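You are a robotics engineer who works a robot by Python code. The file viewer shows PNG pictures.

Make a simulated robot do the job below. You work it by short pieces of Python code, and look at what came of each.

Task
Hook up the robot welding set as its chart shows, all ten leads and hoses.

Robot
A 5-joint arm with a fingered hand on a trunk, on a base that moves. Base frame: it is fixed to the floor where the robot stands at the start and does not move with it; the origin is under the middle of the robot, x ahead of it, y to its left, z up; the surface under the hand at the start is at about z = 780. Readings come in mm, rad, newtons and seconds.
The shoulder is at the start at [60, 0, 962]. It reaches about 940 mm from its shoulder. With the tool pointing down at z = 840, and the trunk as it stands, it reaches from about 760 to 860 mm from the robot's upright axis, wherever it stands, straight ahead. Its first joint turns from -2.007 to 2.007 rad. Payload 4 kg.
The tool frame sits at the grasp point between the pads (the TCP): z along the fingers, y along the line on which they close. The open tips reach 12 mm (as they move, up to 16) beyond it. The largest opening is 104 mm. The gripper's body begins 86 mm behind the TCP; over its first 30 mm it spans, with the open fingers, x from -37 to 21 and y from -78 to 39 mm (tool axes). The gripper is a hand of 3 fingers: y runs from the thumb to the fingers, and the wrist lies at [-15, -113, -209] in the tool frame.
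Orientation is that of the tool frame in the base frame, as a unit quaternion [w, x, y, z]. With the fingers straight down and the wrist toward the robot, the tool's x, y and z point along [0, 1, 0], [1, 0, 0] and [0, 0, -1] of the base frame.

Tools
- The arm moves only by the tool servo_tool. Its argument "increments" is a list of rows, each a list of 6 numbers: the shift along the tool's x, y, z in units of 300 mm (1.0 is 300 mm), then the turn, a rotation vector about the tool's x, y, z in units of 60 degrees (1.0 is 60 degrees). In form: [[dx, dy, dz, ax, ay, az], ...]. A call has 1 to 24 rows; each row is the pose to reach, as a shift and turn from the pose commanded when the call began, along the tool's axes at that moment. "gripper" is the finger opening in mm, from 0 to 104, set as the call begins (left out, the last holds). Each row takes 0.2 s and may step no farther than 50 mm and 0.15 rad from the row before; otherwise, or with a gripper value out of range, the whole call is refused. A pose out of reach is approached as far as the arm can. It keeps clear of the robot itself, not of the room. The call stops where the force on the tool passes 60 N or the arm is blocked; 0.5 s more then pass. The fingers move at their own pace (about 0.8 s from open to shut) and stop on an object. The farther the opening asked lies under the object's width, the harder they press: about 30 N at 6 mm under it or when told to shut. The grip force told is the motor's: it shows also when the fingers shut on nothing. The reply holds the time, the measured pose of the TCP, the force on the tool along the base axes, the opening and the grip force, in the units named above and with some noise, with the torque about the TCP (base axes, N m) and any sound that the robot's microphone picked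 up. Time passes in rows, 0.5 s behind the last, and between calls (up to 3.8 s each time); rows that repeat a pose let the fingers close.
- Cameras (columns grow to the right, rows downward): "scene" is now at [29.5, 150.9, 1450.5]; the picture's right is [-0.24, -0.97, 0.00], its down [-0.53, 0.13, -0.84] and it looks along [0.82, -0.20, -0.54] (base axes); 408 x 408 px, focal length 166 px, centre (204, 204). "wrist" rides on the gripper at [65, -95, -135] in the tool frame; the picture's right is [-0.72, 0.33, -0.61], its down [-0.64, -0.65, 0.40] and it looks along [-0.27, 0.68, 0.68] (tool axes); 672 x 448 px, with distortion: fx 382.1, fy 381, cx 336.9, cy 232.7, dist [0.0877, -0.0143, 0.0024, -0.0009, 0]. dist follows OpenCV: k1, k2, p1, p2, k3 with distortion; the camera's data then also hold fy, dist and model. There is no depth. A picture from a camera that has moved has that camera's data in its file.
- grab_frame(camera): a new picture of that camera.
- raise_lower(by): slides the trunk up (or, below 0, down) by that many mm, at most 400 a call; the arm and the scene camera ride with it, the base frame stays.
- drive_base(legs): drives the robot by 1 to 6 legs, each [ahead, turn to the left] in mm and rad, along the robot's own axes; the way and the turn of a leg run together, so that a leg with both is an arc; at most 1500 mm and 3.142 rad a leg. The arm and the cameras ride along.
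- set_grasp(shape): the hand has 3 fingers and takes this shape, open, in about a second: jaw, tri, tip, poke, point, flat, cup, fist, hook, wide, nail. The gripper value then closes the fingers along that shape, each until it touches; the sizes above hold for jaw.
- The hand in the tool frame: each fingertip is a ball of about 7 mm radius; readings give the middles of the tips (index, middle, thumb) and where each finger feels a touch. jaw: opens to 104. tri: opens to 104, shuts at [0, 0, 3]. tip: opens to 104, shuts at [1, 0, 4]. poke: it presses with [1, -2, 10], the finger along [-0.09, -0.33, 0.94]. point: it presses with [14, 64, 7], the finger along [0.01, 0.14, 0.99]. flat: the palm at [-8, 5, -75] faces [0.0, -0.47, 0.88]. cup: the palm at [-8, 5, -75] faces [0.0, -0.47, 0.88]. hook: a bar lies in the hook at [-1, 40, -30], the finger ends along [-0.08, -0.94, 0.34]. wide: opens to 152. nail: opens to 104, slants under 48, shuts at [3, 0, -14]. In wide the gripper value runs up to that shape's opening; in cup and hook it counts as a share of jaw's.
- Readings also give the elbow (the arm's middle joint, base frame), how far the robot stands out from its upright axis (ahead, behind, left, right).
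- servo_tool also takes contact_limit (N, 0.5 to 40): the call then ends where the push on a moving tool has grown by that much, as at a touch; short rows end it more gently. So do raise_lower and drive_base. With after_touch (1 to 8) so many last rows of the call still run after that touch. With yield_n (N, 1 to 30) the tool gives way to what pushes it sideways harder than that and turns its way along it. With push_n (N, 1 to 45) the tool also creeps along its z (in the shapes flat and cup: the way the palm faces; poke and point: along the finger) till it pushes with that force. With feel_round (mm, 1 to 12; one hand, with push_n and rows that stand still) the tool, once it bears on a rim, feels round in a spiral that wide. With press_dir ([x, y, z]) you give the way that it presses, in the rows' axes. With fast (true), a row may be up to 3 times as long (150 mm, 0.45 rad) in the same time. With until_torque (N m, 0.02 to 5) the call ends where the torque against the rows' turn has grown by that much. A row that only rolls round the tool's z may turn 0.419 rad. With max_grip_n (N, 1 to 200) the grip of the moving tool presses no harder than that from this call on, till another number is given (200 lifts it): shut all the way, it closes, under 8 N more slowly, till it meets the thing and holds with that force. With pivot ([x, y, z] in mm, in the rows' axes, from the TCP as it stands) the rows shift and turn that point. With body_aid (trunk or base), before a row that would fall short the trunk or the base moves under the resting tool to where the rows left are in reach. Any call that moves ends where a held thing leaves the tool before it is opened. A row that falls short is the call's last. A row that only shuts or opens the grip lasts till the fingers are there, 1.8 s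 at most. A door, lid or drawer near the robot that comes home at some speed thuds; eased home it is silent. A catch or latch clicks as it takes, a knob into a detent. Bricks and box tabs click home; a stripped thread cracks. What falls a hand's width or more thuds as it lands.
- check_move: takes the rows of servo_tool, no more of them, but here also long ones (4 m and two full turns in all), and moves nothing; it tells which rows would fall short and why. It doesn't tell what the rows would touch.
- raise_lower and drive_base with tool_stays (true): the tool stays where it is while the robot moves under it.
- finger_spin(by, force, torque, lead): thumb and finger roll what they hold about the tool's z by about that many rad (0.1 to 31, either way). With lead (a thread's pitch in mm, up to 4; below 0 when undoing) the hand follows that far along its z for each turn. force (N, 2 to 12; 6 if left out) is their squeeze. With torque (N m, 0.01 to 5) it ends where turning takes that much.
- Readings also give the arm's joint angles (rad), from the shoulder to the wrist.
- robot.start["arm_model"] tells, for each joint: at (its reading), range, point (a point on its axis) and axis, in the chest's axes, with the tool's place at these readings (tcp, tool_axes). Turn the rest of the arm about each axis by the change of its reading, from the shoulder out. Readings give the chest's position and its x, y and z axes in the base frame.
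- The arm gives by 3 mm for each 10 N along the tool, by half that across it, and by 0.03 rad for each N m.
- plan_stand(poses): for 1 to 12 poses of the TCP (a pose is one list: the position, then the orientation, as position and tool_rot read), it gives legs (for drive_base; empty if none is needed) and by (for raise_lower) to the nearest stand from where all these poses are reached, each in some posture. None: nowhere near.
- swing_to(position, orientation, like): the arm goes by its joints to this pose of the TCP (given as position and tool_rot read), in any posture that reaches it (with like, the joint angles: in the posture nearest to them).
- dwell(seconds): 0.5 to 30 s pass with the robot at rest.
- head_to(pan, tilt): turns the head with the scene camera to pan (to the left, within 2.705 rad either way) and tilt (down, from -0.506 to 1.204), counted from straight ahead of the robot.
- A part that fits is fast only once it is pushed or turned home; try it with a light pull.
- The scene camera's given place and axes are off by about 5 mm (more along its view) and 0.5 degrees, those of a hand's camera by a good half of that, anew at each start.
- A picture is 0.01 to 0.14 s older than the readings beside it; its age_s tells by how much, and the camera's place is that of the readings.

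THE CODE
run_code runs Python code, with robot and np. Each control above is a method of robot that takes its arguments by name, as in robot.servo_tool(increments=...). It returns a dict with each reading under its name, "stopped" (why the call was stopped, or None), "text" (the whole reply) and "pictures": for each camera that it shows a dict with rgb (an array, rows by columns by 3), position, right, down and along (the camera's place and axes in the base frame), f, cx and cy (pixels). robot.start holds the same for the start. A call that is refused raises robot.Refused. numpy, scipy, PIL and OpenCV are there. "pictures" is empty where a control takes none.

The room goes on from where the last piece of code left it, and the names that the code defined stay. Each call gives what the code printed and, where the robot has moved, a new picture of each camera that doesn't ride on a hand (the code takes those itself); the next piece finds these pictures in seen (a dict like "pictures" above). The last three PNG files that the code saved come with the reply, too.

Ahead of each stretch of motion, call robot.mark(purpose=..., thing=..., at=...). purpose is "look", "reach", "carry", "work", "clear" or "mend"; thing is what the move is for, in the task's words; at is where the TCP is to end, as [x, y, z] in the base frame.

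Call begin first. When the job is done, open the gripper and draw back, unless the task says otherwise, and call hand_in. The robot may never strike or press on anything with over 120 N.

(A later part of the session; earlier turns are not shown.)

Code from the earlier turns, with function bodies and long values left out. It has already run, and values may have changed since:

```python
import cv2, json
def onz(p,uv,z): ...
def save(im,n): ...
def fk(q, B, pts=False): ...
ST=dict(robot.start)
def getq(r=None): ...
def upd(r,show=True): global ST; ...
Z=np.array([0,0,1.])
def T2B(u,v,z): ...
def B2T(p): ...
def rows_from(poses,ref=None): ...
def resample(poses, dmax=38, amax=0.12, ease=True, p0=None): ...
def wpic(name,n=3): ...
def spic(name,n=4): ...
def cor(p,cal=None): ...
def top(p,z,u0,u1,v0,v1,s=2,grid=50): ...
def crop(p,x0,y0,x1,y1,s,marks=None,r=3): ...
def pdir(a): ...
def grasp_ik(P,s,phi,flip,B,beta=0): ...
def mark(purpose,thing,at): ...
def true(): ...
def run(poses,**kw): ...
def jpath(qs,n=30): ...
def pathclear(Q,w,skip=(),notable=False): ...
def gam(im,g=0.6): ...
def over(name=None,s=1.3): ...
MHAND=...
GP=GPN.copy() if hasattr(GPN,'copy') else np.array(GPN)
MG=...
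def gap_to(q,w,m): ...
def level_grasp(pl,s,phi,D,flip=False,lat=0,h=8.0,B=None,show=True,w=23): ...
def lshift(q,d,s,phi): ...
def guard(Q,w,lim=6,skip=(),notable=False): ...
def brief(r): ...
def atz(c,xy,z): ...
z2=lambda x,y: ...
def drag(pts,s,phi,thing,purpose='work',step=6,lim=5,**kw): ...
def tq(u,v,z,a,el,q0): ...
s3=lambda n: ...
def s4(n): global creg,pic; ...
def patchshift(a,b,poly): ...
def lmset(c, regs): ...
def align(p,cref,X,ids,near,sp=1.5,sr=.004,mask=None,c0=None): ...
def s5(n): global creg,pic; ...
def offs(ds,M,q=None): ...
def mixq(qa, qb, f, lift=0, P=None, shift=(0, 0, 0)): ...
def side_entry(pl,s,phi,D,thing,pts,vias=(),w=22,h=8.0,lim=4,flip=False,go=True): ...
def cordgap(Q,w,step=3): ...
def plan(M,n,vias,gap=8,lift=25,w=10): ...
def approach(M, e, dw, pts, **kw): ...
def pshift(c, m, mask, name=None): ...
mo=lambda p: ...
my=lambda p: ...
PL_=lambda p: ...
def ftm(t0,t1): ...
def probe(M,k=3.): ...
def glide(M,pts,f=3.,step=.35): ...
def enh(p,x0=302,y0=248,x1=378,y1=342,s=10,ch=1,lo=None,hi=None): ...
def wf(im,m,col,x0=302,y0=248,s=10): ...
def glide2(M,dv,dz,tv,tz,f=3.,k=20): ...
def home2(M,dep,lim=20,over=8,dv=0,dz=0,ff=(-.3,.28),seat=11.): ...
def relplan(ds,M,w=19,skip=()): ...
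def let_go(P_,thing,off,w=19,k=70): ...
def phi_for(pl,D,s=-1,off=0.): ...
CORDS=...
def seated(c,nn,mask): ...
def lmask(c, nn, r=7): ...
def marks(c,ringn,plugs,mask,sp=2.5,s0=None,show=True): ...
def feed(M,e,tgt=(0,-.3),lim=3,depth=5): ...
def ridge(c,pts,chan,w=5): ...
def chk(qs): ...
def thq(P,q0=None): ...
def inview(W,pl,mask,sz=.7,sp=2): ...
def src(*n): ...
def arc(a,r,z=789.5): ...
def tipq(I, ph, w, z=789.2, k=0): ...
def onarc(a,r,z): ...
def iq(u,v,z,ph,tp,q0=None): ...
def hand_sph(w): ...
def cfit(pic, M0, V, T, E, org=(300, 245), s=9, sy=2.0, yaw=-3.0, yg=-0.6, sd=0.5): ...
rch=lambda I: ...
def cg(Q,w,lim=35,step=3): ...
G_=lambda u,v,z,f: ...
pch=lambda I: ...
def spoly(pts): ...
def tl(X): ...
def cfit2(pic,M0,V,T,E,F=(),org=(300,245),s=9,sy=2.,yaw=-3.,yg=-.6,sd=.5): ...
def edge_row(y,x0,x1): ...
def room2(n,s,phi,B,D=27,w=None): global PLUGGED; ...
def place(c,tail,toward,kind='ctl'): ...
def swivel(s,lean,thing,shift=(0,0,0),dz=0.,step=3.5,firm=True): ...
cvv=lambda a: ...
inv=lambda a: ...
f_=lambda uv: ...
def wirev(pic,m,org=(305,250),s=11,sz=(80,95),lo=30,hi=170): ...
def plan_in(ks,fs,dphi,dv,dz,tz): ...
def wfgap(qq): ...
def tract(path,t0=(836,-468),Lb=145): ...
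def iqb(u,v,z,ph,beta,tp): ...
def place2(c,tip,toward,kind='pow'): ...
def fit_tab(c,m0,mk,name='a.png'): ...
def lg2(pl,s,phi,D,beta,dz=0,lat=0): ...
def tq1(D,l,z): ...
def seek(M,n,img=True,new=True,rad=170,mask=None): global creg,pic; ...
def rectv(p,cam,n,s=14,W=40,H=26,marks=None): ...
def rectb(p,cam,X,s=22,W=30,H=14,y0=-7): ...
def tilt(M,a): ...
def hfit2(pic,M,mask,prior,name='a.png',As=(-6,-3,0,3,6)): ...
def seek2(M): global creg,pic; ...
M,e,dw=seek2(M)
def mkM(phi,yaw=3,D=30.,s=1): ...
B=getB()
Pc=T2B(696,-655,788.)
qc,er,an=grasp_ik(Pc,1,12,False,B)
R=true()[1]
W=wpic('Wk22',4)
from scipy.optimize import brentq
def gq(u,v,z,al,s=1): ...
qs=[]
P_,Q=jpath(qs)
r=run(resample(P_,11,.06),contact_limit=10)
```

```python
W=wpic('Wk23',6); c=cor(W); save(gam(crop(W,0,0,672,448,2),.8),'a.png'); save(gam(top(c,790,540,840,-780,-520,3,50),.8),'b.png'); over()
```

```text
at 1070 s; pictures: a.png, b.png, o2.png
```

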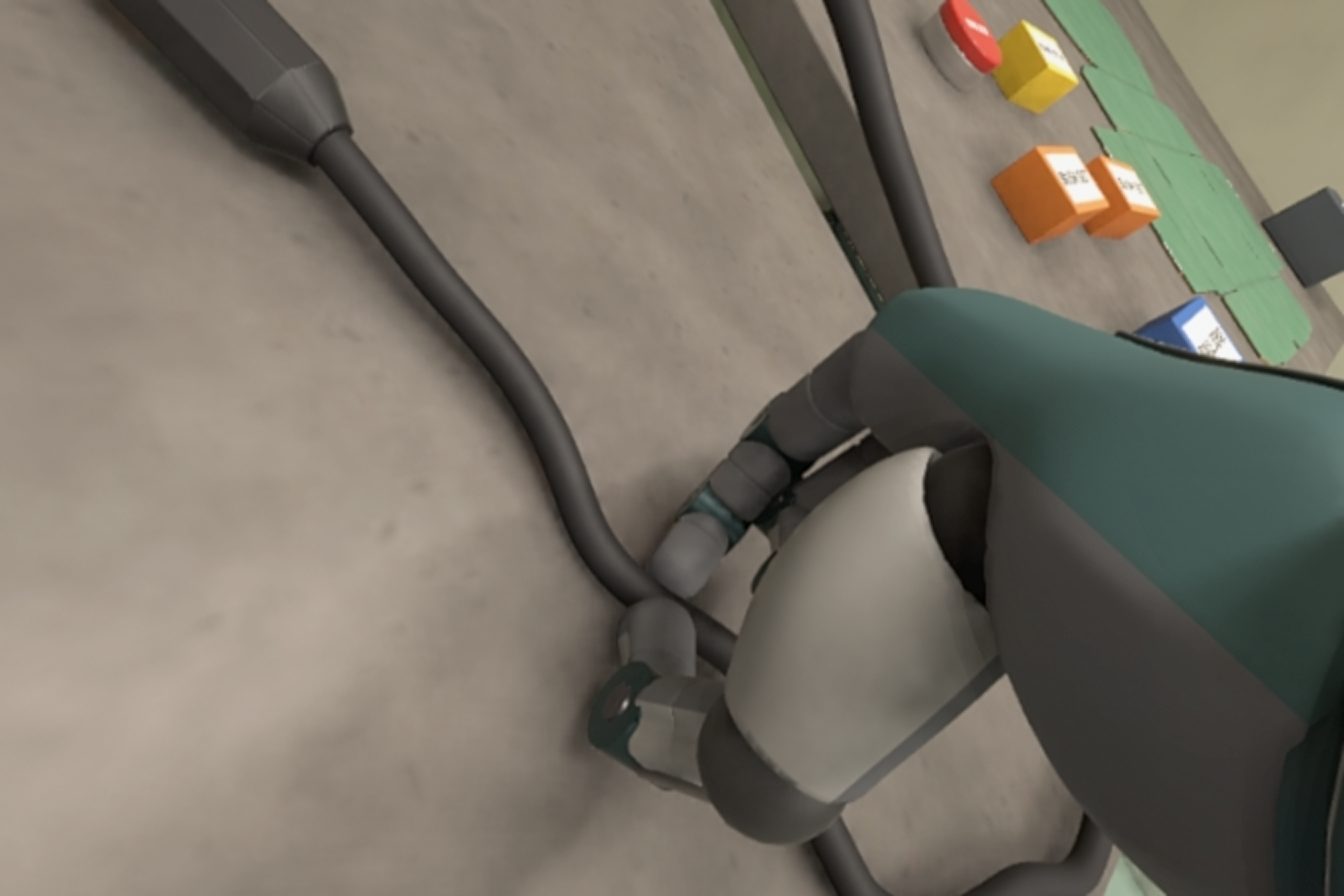

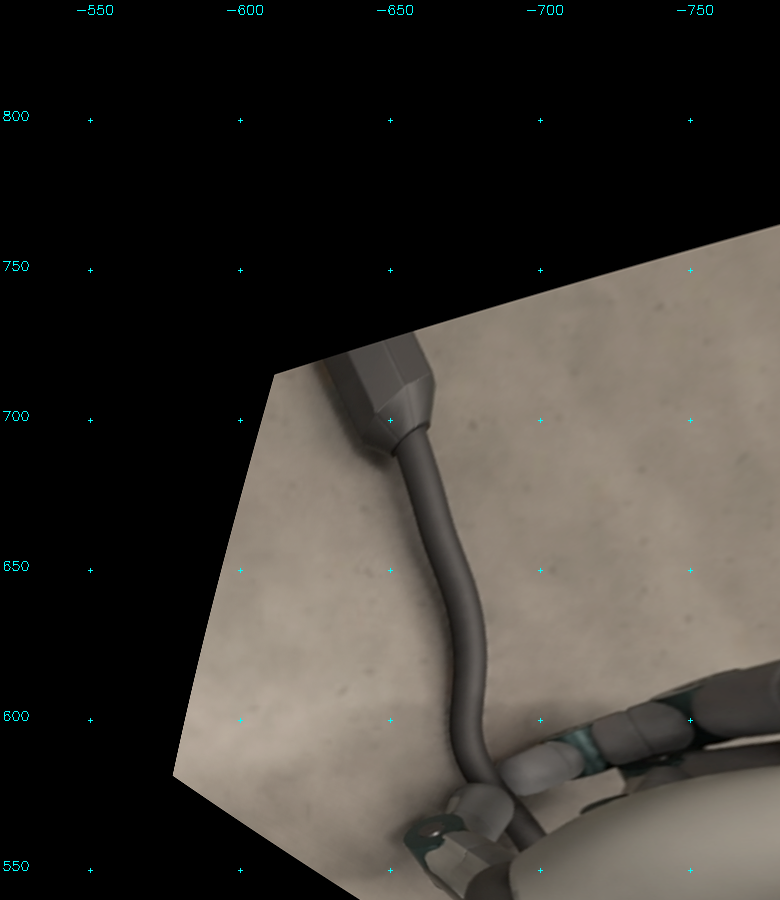

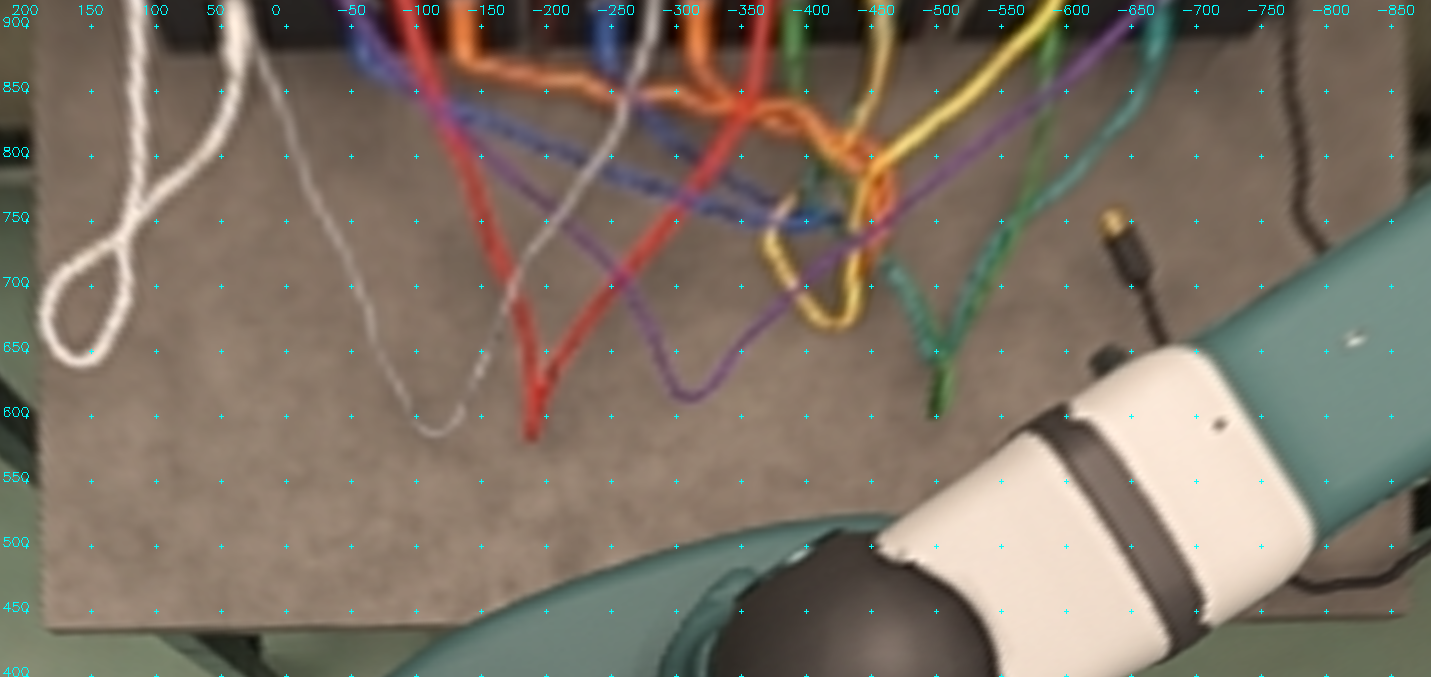

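```python
DA=dict(M[3],Lp=18.4,Dp=11.6)
d=pdir(22) if np.ndim(pdir(22))==1 else None
C=T2B(694,-657,790.5)+d*46.5; plA=(C,d,Z,DA); print(B2T(C).round(),phi_for(plA,29.5,1))
qg=level_grasp(plA,1,20,29.5,w=27); qh=lshift(qg,Z*34,1,20)
q0=getq(); q1=lshift(q0,Z*6,1,0); q2=mixq(q0,qh,.12,P=(586,-689,818)); q3=mixq(q0,qh,.7,P=(670,-663,832))
P_,Q=jpath([q1,q2,q3,qh]); print(pathclear(Q,27),cg(Q,27),min(gap_to(q,27,plA) for q in Q[::3]))
p,R=true(); mark('reach','black plug (the loose one)',fk(qg,B)[0])
r=run([(p,R),(p,R)]+resample(P_[:45],8,.06,ease=False)+resample(P_[44:],24,.1),gripper=27,max_grip_n=200)
```

```text
[ 737. -640.  790.] 19.233478707145043
phi 20 e 0.0 off -0.8 q [ 1.06  1.37  1.73 -0.68  0.54] own (-2.0, 14) [('RB_AIR', 110.8, 6), ('RB_JIG', 125.7, 11)]
[('table', 2.7, (0, 0)), ('RB_AIR', 107.9, (2, 120)), ('RB_JIG', 113.0, (10, 120))] {'blackB': ((27.0, 6), 108)} (21.5, 24)
t 1074.2 stop None T [ 712.2 -652.7  806.2] F [-0.5  0.1  0.4] w 27.6 ff 0.0 q [ 1.06  1.28  1.8  -0.66  0.54]
at 1074 s; pictures: scene
```

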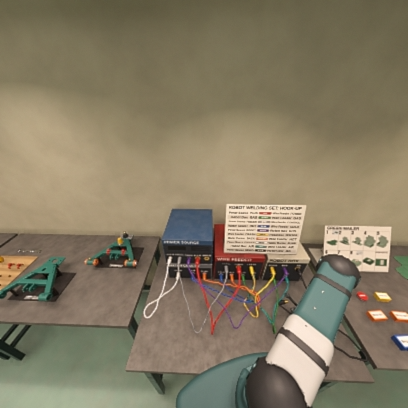

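```python
W=wpic('Wk24',6); c=cor(W); save(gam(crop(W,0,0,672,448,2,marks=[C,C+d*18.4,C-d*46.5]),.8),'b.png'); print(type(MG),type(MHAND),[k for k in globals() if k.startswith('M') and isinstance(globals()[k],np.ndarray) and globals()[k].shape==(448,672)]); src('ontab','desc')
```

```text
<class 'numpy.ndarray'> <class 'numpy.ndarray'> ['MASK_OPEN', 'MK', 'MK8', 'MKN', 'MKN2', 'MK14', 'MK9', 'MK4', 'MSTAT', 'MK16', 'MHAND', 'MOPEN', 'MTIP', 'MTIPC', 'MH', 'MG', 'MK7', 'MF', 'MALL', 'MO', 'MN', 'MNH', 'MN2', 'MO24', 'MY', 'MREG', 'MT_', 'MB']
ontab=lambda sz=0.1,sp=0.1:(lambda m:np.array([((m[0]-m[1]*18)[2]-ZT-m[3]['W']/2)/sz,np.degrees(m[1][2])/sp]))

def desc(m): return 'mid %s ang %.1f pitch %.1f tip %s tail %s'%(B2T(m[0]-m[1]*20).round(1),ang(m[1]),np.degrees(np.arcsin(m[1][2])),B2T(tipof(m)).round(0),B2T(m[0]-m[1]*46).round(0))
at 1074 s; pictures: b.png
```

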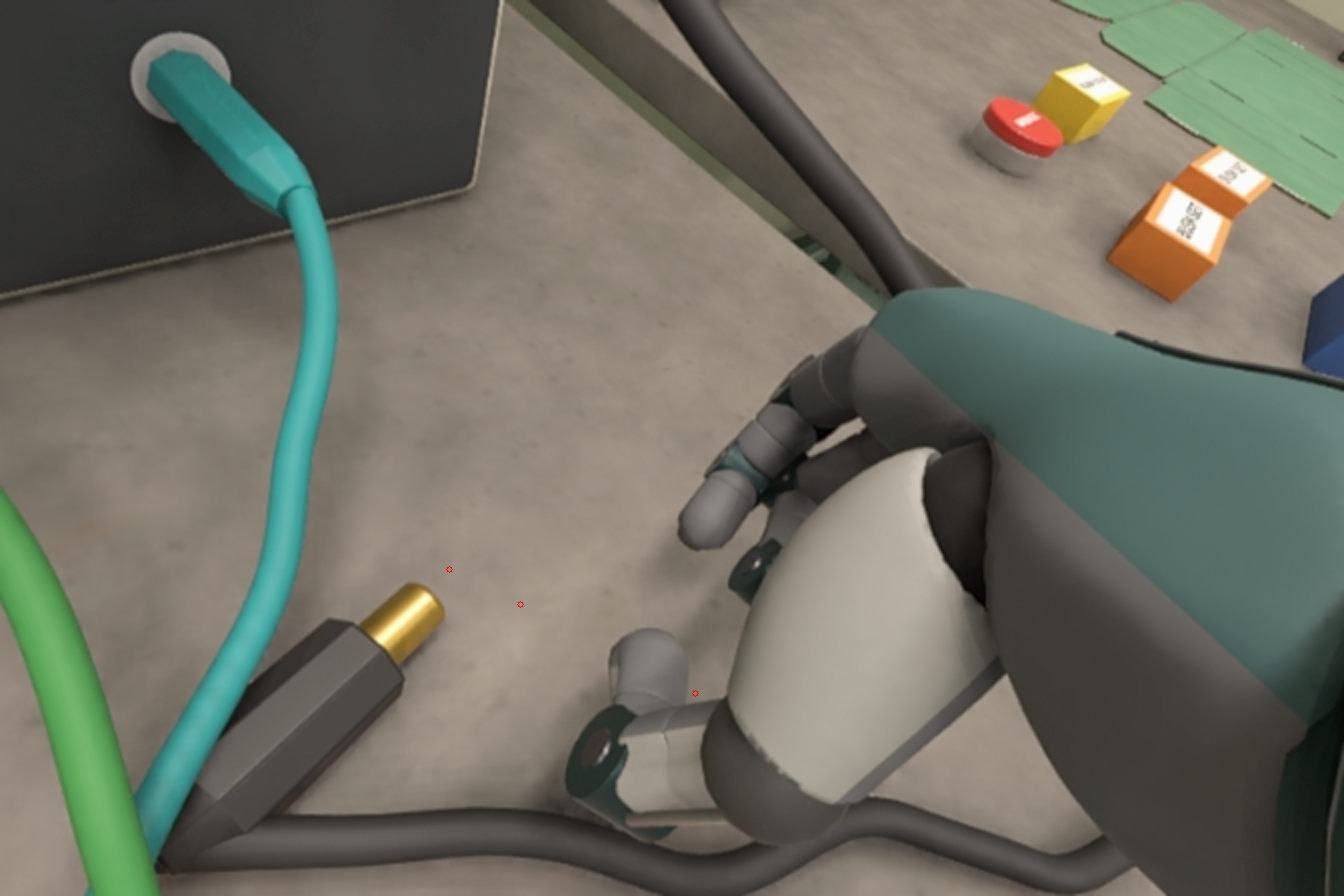

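```python
save(gam(top(c,790,600,840,-780,-500,4,50),.8),'a.png'); S=over(); save(gam(crop(S,240,250,400,400,7),.8),'b.png')
```

```text
at 1074 s; pictures: a.png, o2.png, b.png
```

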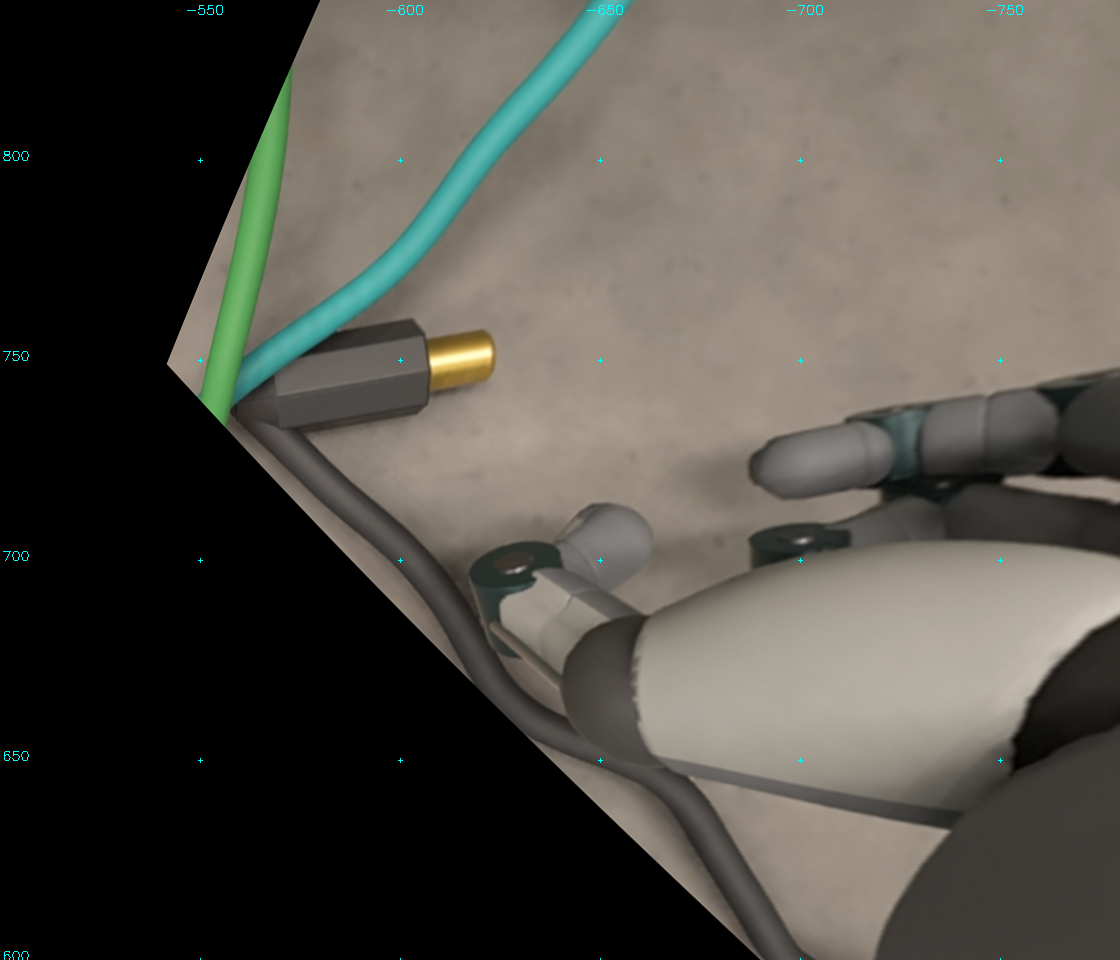

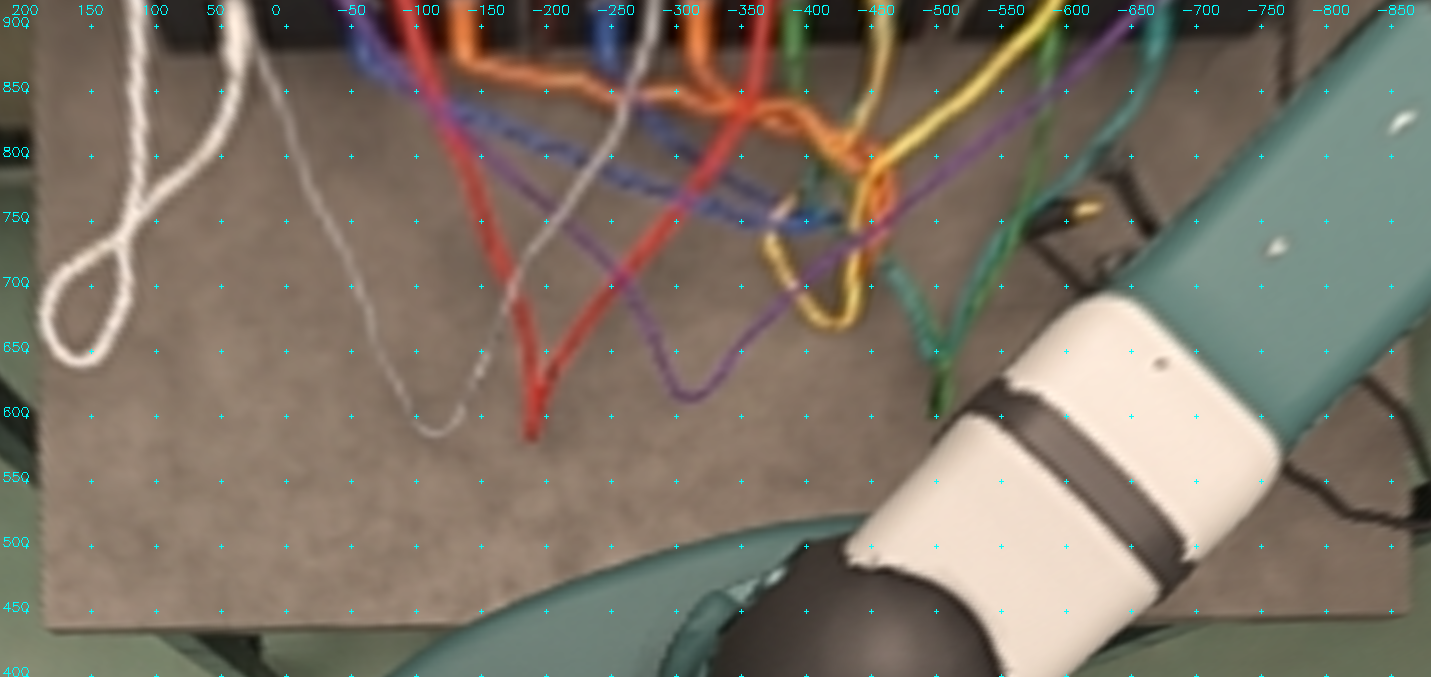

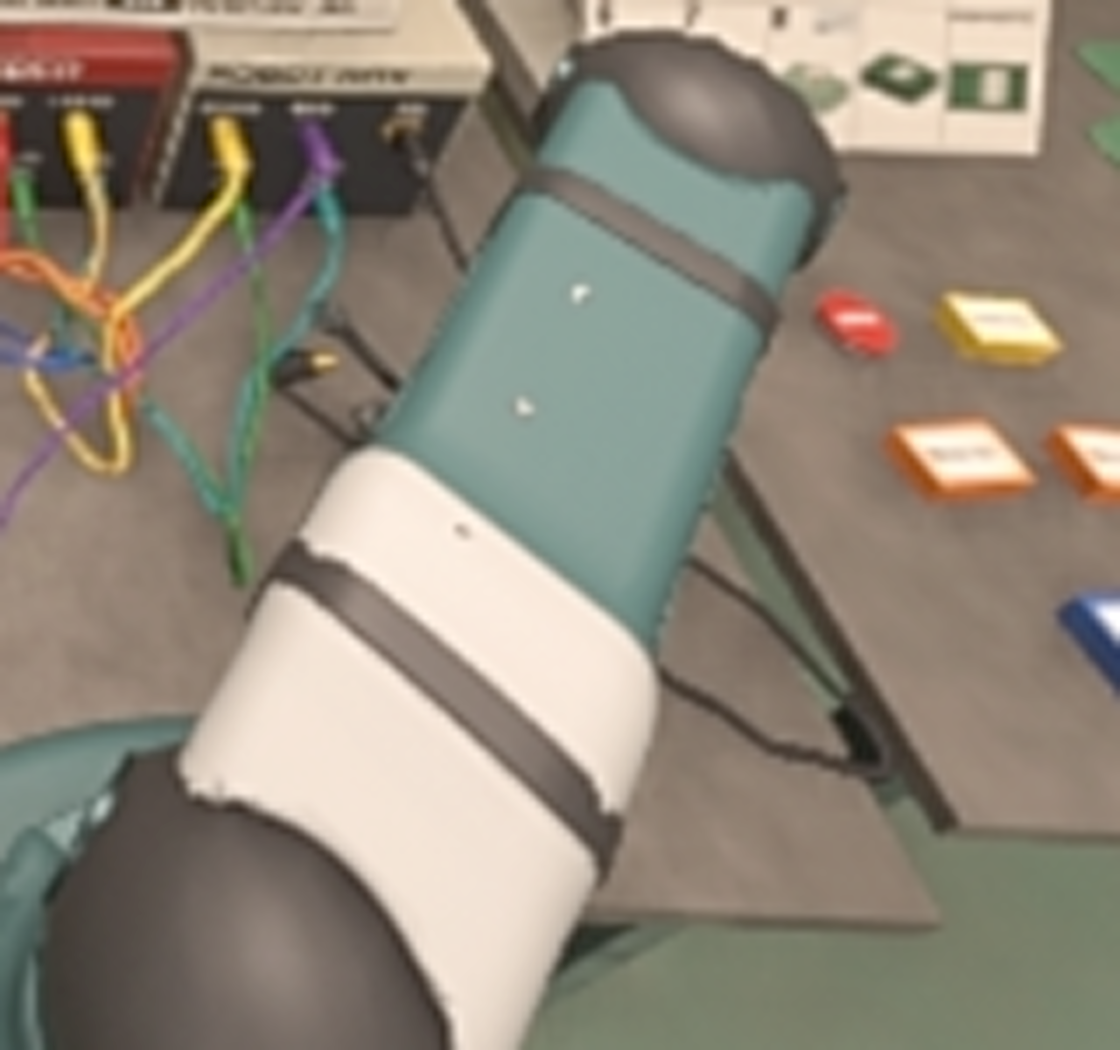

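```python
m0=place2(c,(432,597),(205,815)); m0=(m0[0],m0[1],m0[2],DA)
mk=np.ones((448,672),np.float32); mk[:, 260:]=0; mk[:270]=0
poly=np.array([[0,470],[150,896],[165,860],[230,735],[300,590],[300,470]])//2; cv2.fillPoly(mk,[poly],0); cv2.fillPoly(mk,[np.array([[150,896],[170,850],[290,805],[520,800],[520,896]])//2],0)
plA=fit_tab(c,m0,mk)
for xy in ((330,838),(420,835),(500,830),(560,838),(620,858),(700,875),(780,850),(870,818),(960,840),(1060,872)): print(xy,atz(c,xy,784.5))
S=spic('Sx42',8)
for nm,px in (('bight',(885,765)),('green',(240,580)),('teal',(228,520)),('red pot',(840,340)),('orange',(905,480))):
    print(nm,B2T(onz(S,[np.array([240+(px[0]+.5)/7-.5,250+(px[1]+.5)/7-.5])],786)[0]).round())
for u,v,al in ((694,-610,55),(600,-595,58),(520,-555,60),(470,-555,60)):
    q,f=gq(u,v,788,al); pp,RR,Pj=fk(q,B,True); print((u,v),q.round(2),round(f,1),'cam',B2T(pp+RR@np.array([65,-95,-135])).round(),'wrist',B2T(Pj[3]).round(),pathclear([q],1),cg([q],26))
for u,v in ((487,-487),(510,-490)):
    for f in (15,20,25,30):
        q,er,an=grasp_ik(T2B(u,v,790.5),1,f,False,B); pp,RR,Pj=fk(q,B,True); print((u,v),f,round(an,1),q.round(2),'wrist',B2T(Pj[3]).round())
print(ST['stands out'],ST['chest position'],ST['robot x, y, heading'])
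```

```text
0.52 mid [ 744.4 -584.   790.4] ang -79.2 pitch -2.0 tip [ 752. -622.  789.] tail [ 740. -558.  791.] roll 45.0
(330, 838) (np.float64(723.0), np.float64(-580.0), np.float64(784.0))
(420, 835) (np.float64(712.0), np.float64(-592.0), np.float64(784.0))
(500, 830) (np.float64(702.0), np.float64(-604.0), np.float64(784.0))
(560, 838) (np.float64(692.0), np.float64(-612.0), np.float64(784.0))
(620, 858) (np.float64(680.0), np.float64(-619.0), np.float64(784.0))
(700, 875) (np.float64(665.0), np.float64(-629.0), np.float64(784.0))
(780, 850) (np.float64(654.0), np.float64(-648.0), np.float64(784.0))
(870, 818) (np.float64(641.0), np.float64(-671.0), np.float64(784.0))
(960, 840) (np.float64(621.0), np.float64(-686.0), np.float64(784.0))
(1060, 872) (np.float64(597.0), np.float64(-702.0), np.float64(784.0))
bight [ 520. -885.  786.]
green [ 603. -501.  786.]
teal [ 640. -503.  786.]
red pot [  796. -1055.   786.]
orange [  690. -1027.   786.]
(694, -610) [ 0.99  1.32  1.81 -0.64 -0.12] -4.1 cam [ 658. -497.  904.] wrist [ 600. -548.  984.] [('table', -0.1, (0, 0)), ('RB_AIR', 99.0, (9, 0)), ('RB_GAS', 105.1, (11, 0))] {'teal1': ((34.0, 10), 0)}
(600, -595) [ 1.1   1.32  2.04 -0.89 -0.32] -11.3 cam [ 565. -473.  894.] wrist [ 516. -517.  983.] [('table', -0.1, (0, 0)), ('RB_GAS', 187.4, (11, 0)), ('RB_AIR', 192.2, (8, 0))] {}
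(520, -555) [ 1.18  1.4   2.22 -1.18 -0.47] -16.9 cam [ 486. -425.  886.] wrist [ 442. -464.  980.] [('table', -0.2, (0, 0)), ('RB_GAS', 264.2, (11, 0)), ('RB_SENSOR', 271.4, (41, 0))] {}
(470, -555) [ 1.29  1.47  2.27 -1.35 -0.62] -23.2 cam [ 441. -417.  875.] wrist [ 403. -446.  974.] [('table', -0.2, (0, 0)), ('RB_GAS', 311.7, (11, 0)), ('RB_SENSOR', 317.5, (41, 0))] {}
(487, -487) 15 18.5 [ 1.2   1.55  2.34 -1.44  0.42] wrist [ 387. -401.  975.]
(487, -487) 20 12.6 [ 1.21  1.59  2.33 -1.5   0.54] wrist [ 381. -395.  968.]
(487, -487) 25 7.4 [ 1.22  1.63  2.31 -1.56  0.66] wrist [ 375. -388.  960.]
(487, -487) 30 2.9 [ 1.22  1.67  2.3  -1.64  0.76] wrist [ 369. -380.  951.]
(510, -490) 15 22.0 [ 1.14  1.52  2.32 -1.38  0.42] wrist [ 405. -411.  975.]
(510, -490) 20 16.1 [ 1.15  1.55  2.31 -1.44  0.54] wrist [ 399. -405.  968.]
(510, -490) 25 10.9 [ 1.16  1.59  2.29 -1.5   0.66] wrist [ 392. -398.  960.]
(510, -490) 30 6.4 [ 1.16  1.64  2.28 -1.58  0.76] wrist [ 386. -390.  951.]
[364.0, 286.0, 326.0, 512.0] [331.6, -237.5, 1290.4] [330.8, -236.7, 0.562]
at 1074 s; pictures: a.png
```

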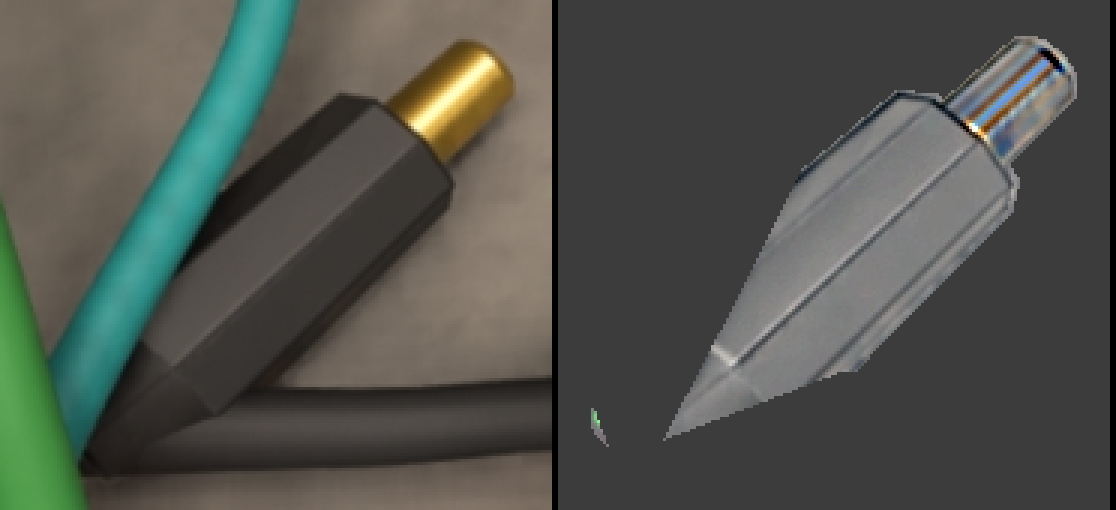

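```python
def chk(qs):
    ps=[fk(q,B) for q in qs]; r=robot.check_move(increments=rows_from(ps,true())); print(r['text'][:500])
for u,v in ((487,-487),(510,-490),(535,-495)):
    for f in (20,):
        q=grasp_ik(T2B(u,v,790.5),1,f,False,B)[0]; print(u,v,f); chk([mixq(getq(),q,.5,lift=20),q])
chk([gq(600,-595,788,58)[0],gq(520,-555,788,60)[0],gq(490,-555,788,60)[0],gq(470,-555,788,60)[0]])
from scipy.spatial.transform import Rotation as Ro
def pose7(q): p,R=fk(q,B); x=Ro.from_matrix(R).as_quat(); return [float(a) for a in np.r_[p,x[3],x[:3]]]
print(robot.plan_stand(poses=[pose7(grasp_ik(T2B(487,-487,790.5),1,20,False,B)[0])])['text'])
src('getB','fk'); print(B)
```

```text
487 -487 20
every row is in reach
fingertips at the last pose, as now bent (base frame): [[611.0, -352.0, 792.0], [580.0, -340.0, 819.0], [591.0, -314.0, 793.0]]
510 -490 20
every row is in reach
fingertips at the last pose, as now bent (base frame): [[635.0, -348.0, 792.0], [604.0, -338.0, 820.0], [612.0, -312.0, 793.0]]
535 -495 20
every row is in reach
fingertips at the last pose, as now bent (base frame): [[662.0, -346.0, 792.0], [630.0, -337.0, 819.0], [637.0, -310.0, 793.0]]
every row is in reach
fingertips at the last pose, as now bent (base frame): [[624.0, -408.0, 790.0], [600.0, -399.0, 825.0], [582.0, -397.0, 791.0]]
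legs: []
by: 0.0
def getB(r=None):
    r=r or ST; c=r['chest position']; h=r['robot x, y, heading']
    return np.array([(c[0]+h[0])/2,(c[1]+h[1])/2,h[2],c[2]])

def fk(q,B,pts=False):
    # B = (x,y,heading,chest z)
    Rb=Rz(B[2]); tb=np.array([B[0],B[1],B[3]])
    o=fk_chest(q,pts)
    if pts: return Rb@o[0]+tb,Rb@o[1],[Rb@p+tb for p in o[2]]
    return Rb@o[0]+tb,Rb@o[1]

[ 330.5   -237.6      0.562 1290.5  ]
at 1074 s; pictures: scene
```

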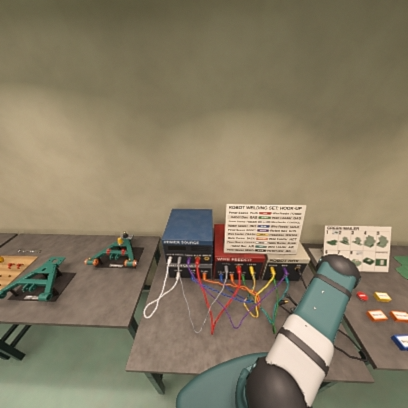

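```python
qc,f=gq(694,-610,788.,53); print(f)
qs=[lshift(qc,Z*20,1,f),lshift(qc,Z*4,1,f),lshift(qc,-Z*3.5,1,f)]
qm=mixq(getq(),qs[0],.7,P=(698,-620,821))
P_,Q=jpath([qm]+qs); print(cg(Q,24),min(gap_to(q,24,plA) for q in Q[::3])); guard(Q[:91],24,-3.5); mark('mend','black lead: pinch it again after it sprang back',fk(qc,B)[0])
r=run(resample(P_[:61],14,.1,ease=False)+resample(P_[60:],3.5,.05),gripper=24,contact_limit=4); print(B2T(true()[0]+true()[1]@GP).round(1))
W=wpic('Wk25',4); save(gam(crop(W,0,0,672,448,2),.8),'a.png')
```

```text
-2.723567363528893
{'blackB': ((29.2, 8), 0)} (11.9, 4)
path [('table', 23.9, (0, 90)), ('RB_AIR', 91.8, (6, 86)), ('RB_BUS', 103.7, (11, 80))]
t 1079.0 stop None T [ 692.7 -610.4  773.2] F [0.1 0.1 2.4] w 25.4 ff 0.1 q [ 0.99  1.32  1.81 -0.64 -0.08]
    touch: [[7.0, 15.4, -7.8], -, -]
[ 694.2 -607.4  786.4]
at 1079 s; pictures: scene, a.png
```

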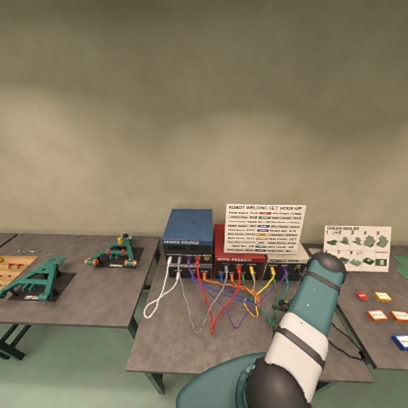

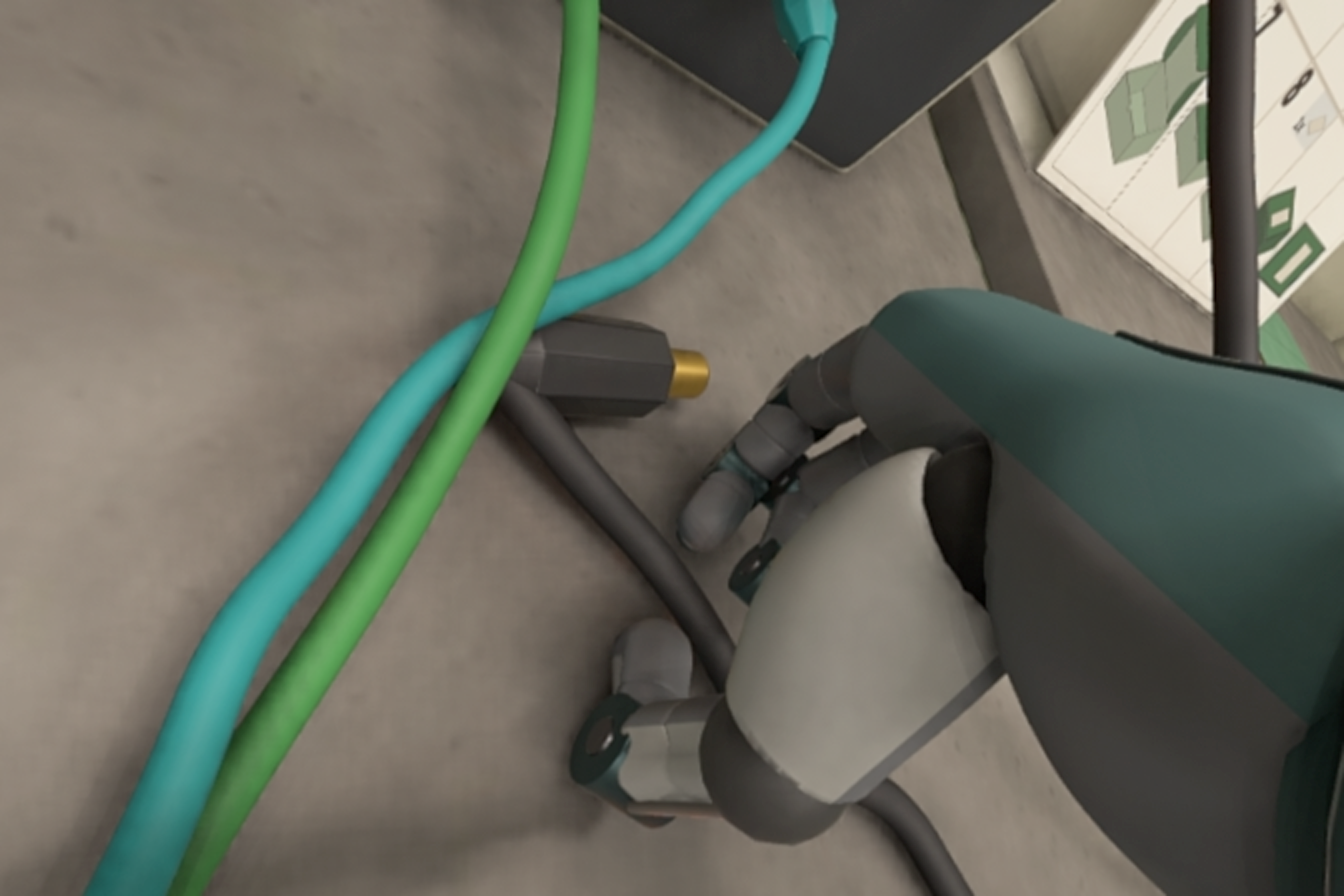

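```python
R=true()[1]
r=upd(robot.servo_tool(increments=[[0,0,0,0,0,0]]*6,gripper=0,max_grip_n=14,push_n=4,press_dir=[float(x) for x in R.T@(-Z)]),False); brief(r)
assert r['gripper_width']>-2
qs=[]
for u,v,z,al in ((690,-612,790.5,53),(668,-622,791.5,53),(630,-613,791.5,55),(585,-598,791.5,58),(545,-588,791.5,60),(514,-566,791,62),(496,-557,790.5,63)):
    q,f=gq(u,v,z,al); qs.append(q); print(q.round(2),round(f,1))
P_,Q=jpath(qs); print(pathclear(Q,1),cg(Q,1))
mark('carry','black lead: swing its plug into the open',fk(qs[-1],B)[0])
r=run(resample(P_,13,.06))
```

```text
t 1081.5 stop None T [ 692.2 -612.2  773.3] F [-0.  -1.6  2.7] w 5.5 ff 14.3 q [ 0.99  1.32  1.82 -0.64 -0.08]
    touch: [[7.7, 11.3, -6.9], -, -]
[ 1.    1.31  1.82 -0.64 -0.09] -3.1
[ 1.05  1.31  1.85 -0.67 -0.14] -4.9
[ 1.08  1.3   1.95 -0.78 -0.23] -8.2
[ 1.13  1.32  2.07 -0.92 -0.36] -12.6
[ 1.18  1.35  2.15 -1.06 -0.47] -17.0
[ 1.2   1.4   2.22 -1.2  -0.55] -20.2
[ 1.23  1.43  2.26 -1.29 -0.6 ] -22.4
[('table', -0.7, (0, 0)), ('RB_AIR', 101.5, (9, 2)), ('RB_GAS', 107.1, (11, 0))] {}
t 1085.9 stop None T [ 492.1 -561.1  779.7] F [ 1.1 -0.   0.2] w 4.9 ff 13.9 q [ 1.22  1.44  2.26 -1.3  -0.59]
at 1086 s; pictures: scene
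```

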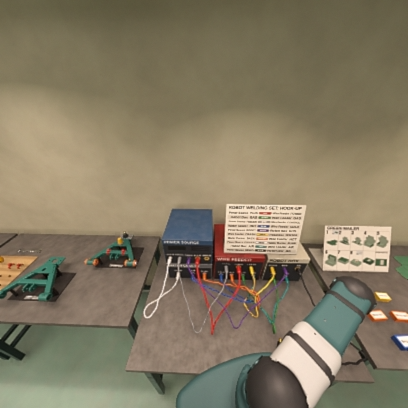

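```python
W=wpic('Wk26',6); c=cor(W); save(gam(crop(W,0,0,672,448,2),.8),'a.png'); save(gam(top(c,790,430,680,-640,-400,3,50),.8),'b.png'); S=spic('Sx43',4); save(top(S,788,400,920,-1050,-250,1.4),'c.png')
```

```text
at 1086 s; pictures: a.png, b.png, c.png
```

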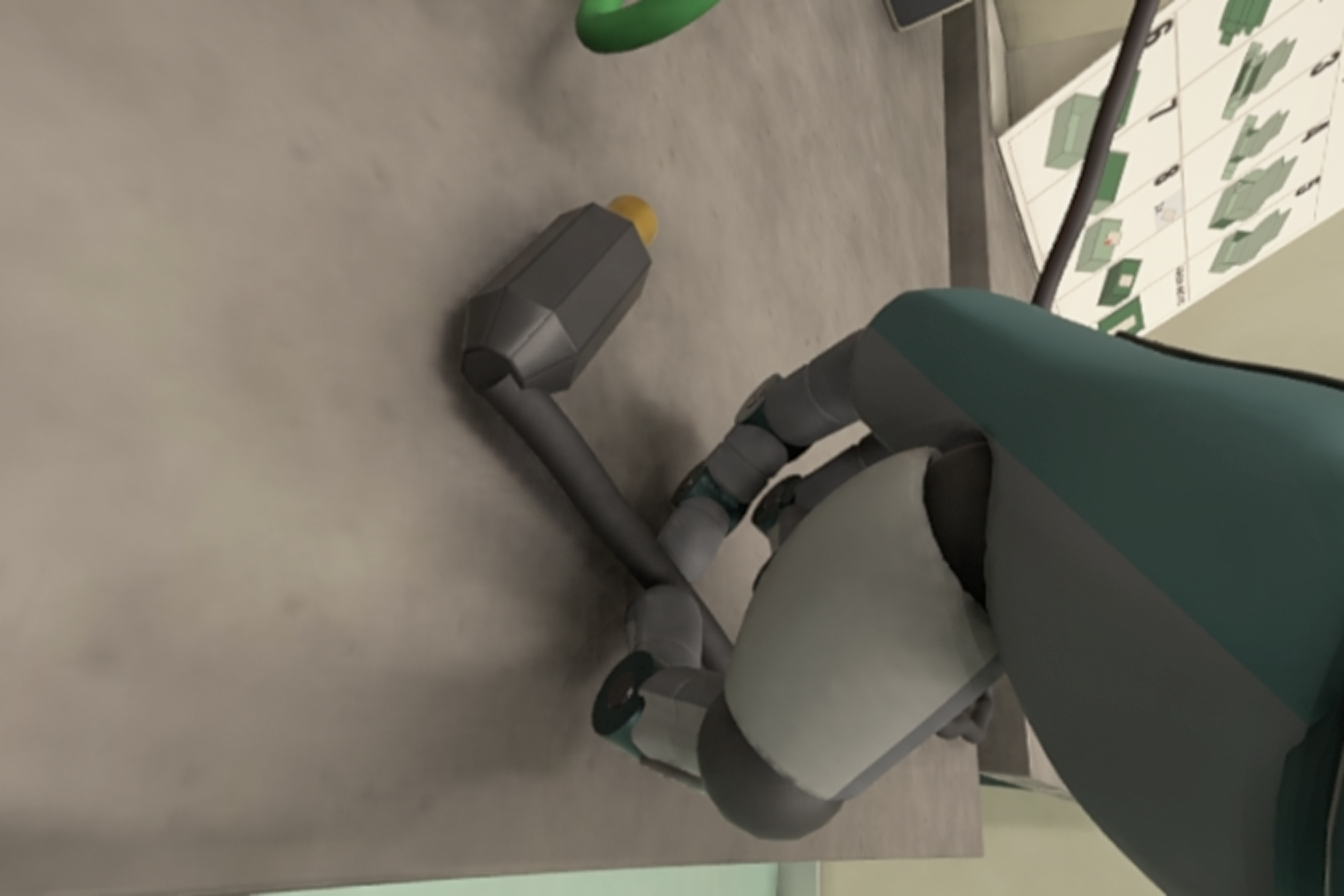

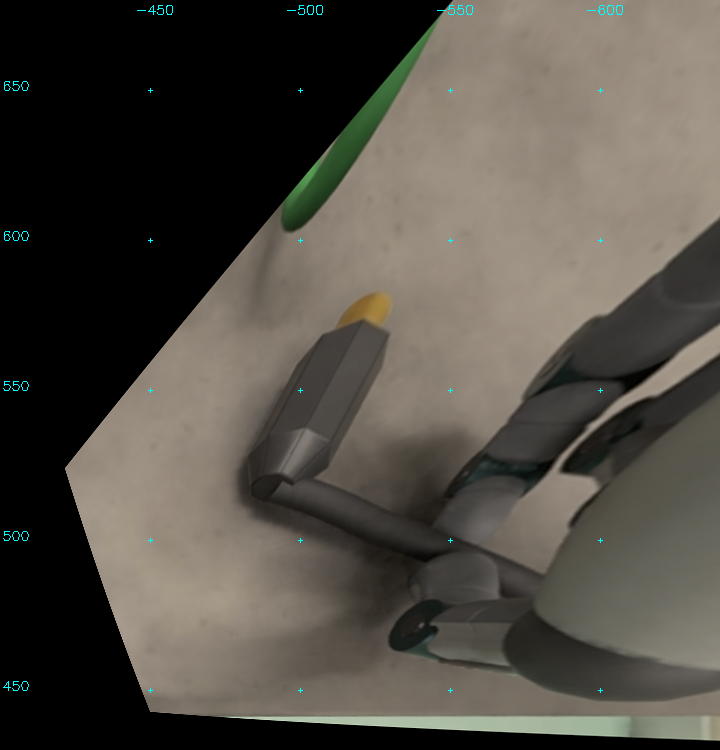

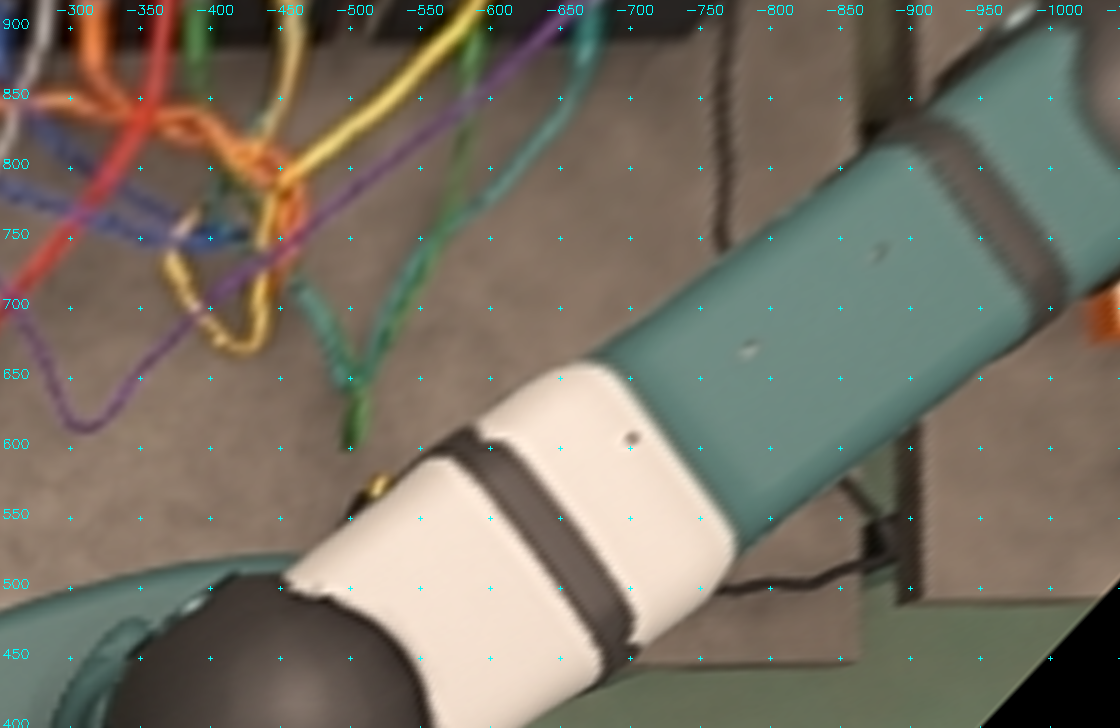

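```python
qs=[]
for u,v,z,al in ((483,-563,790.5,67),(472,-569,789.3,71)):
    q,f=gq(u,v,z,al) if False else (None,None)
    P=T2B(u,v,z); f=brentq(lambda ph:(grasp_ik(P,1,ph,False,B)[2]-al+180)%360-180,-45,30); q=grasp_ik(P,1,f,False,B)[0]; qs.append(q); pp,RR=fk(q,B); print(q.round(2),round(f,1),B2T(pp+RR@np.array([65,-95,-135])).round())
P_,Q=jpath(qs); print(pathclear(Q,5)); chk(qs)
mark('carry','black lead: trail its plug straight',fk(qs[-1],B)[0])
r=run(resample(P_,7,.05))
```

```text
[ 1.26  1.48  2.25 -1.38 -0.74] -28.8 [ 440. -422.  866.]
[ 1.28  1.54  2.24 -1.5  -0.88] -36.2 [ 423. -423.  850.]
[('table', 1.1, (0, 60)), ('RB_GAS', 287.7, (10, 0)), ('RB_SENSOR', 293.2, (41, 0))]
every row is in reach
fingertips at the last pose, as now bent (base frame): [[619.0, -417.0, 787.0], [610.0, -401.0, 831.0], [599.0, -417.0, 789.0]]
t 1087.8 stop None T [ 470.4 -576.5  777.8] F [1.3 1.4 3.3] w 4.4 ff 14.1 q [ 1.28  1.54  2.24 -1.51 -0.89]
    touch: [[8.5, 6.7, -6.7], -, -]
at 1088 s; pictures: scene
```

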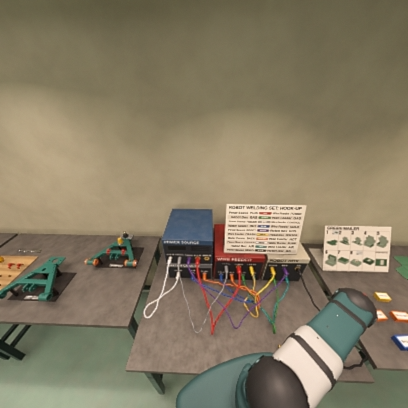

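```python
W=wpic('Wk27',6); c=cor(W); save(gam(crop(W,0,0,672,448,2),.8),'a.png'); save(gam(top(c,790,420,640,-640,-400,3,50),.8),'b.png')
```

```text
at 1088 s; pictures: a.png, b.png
```

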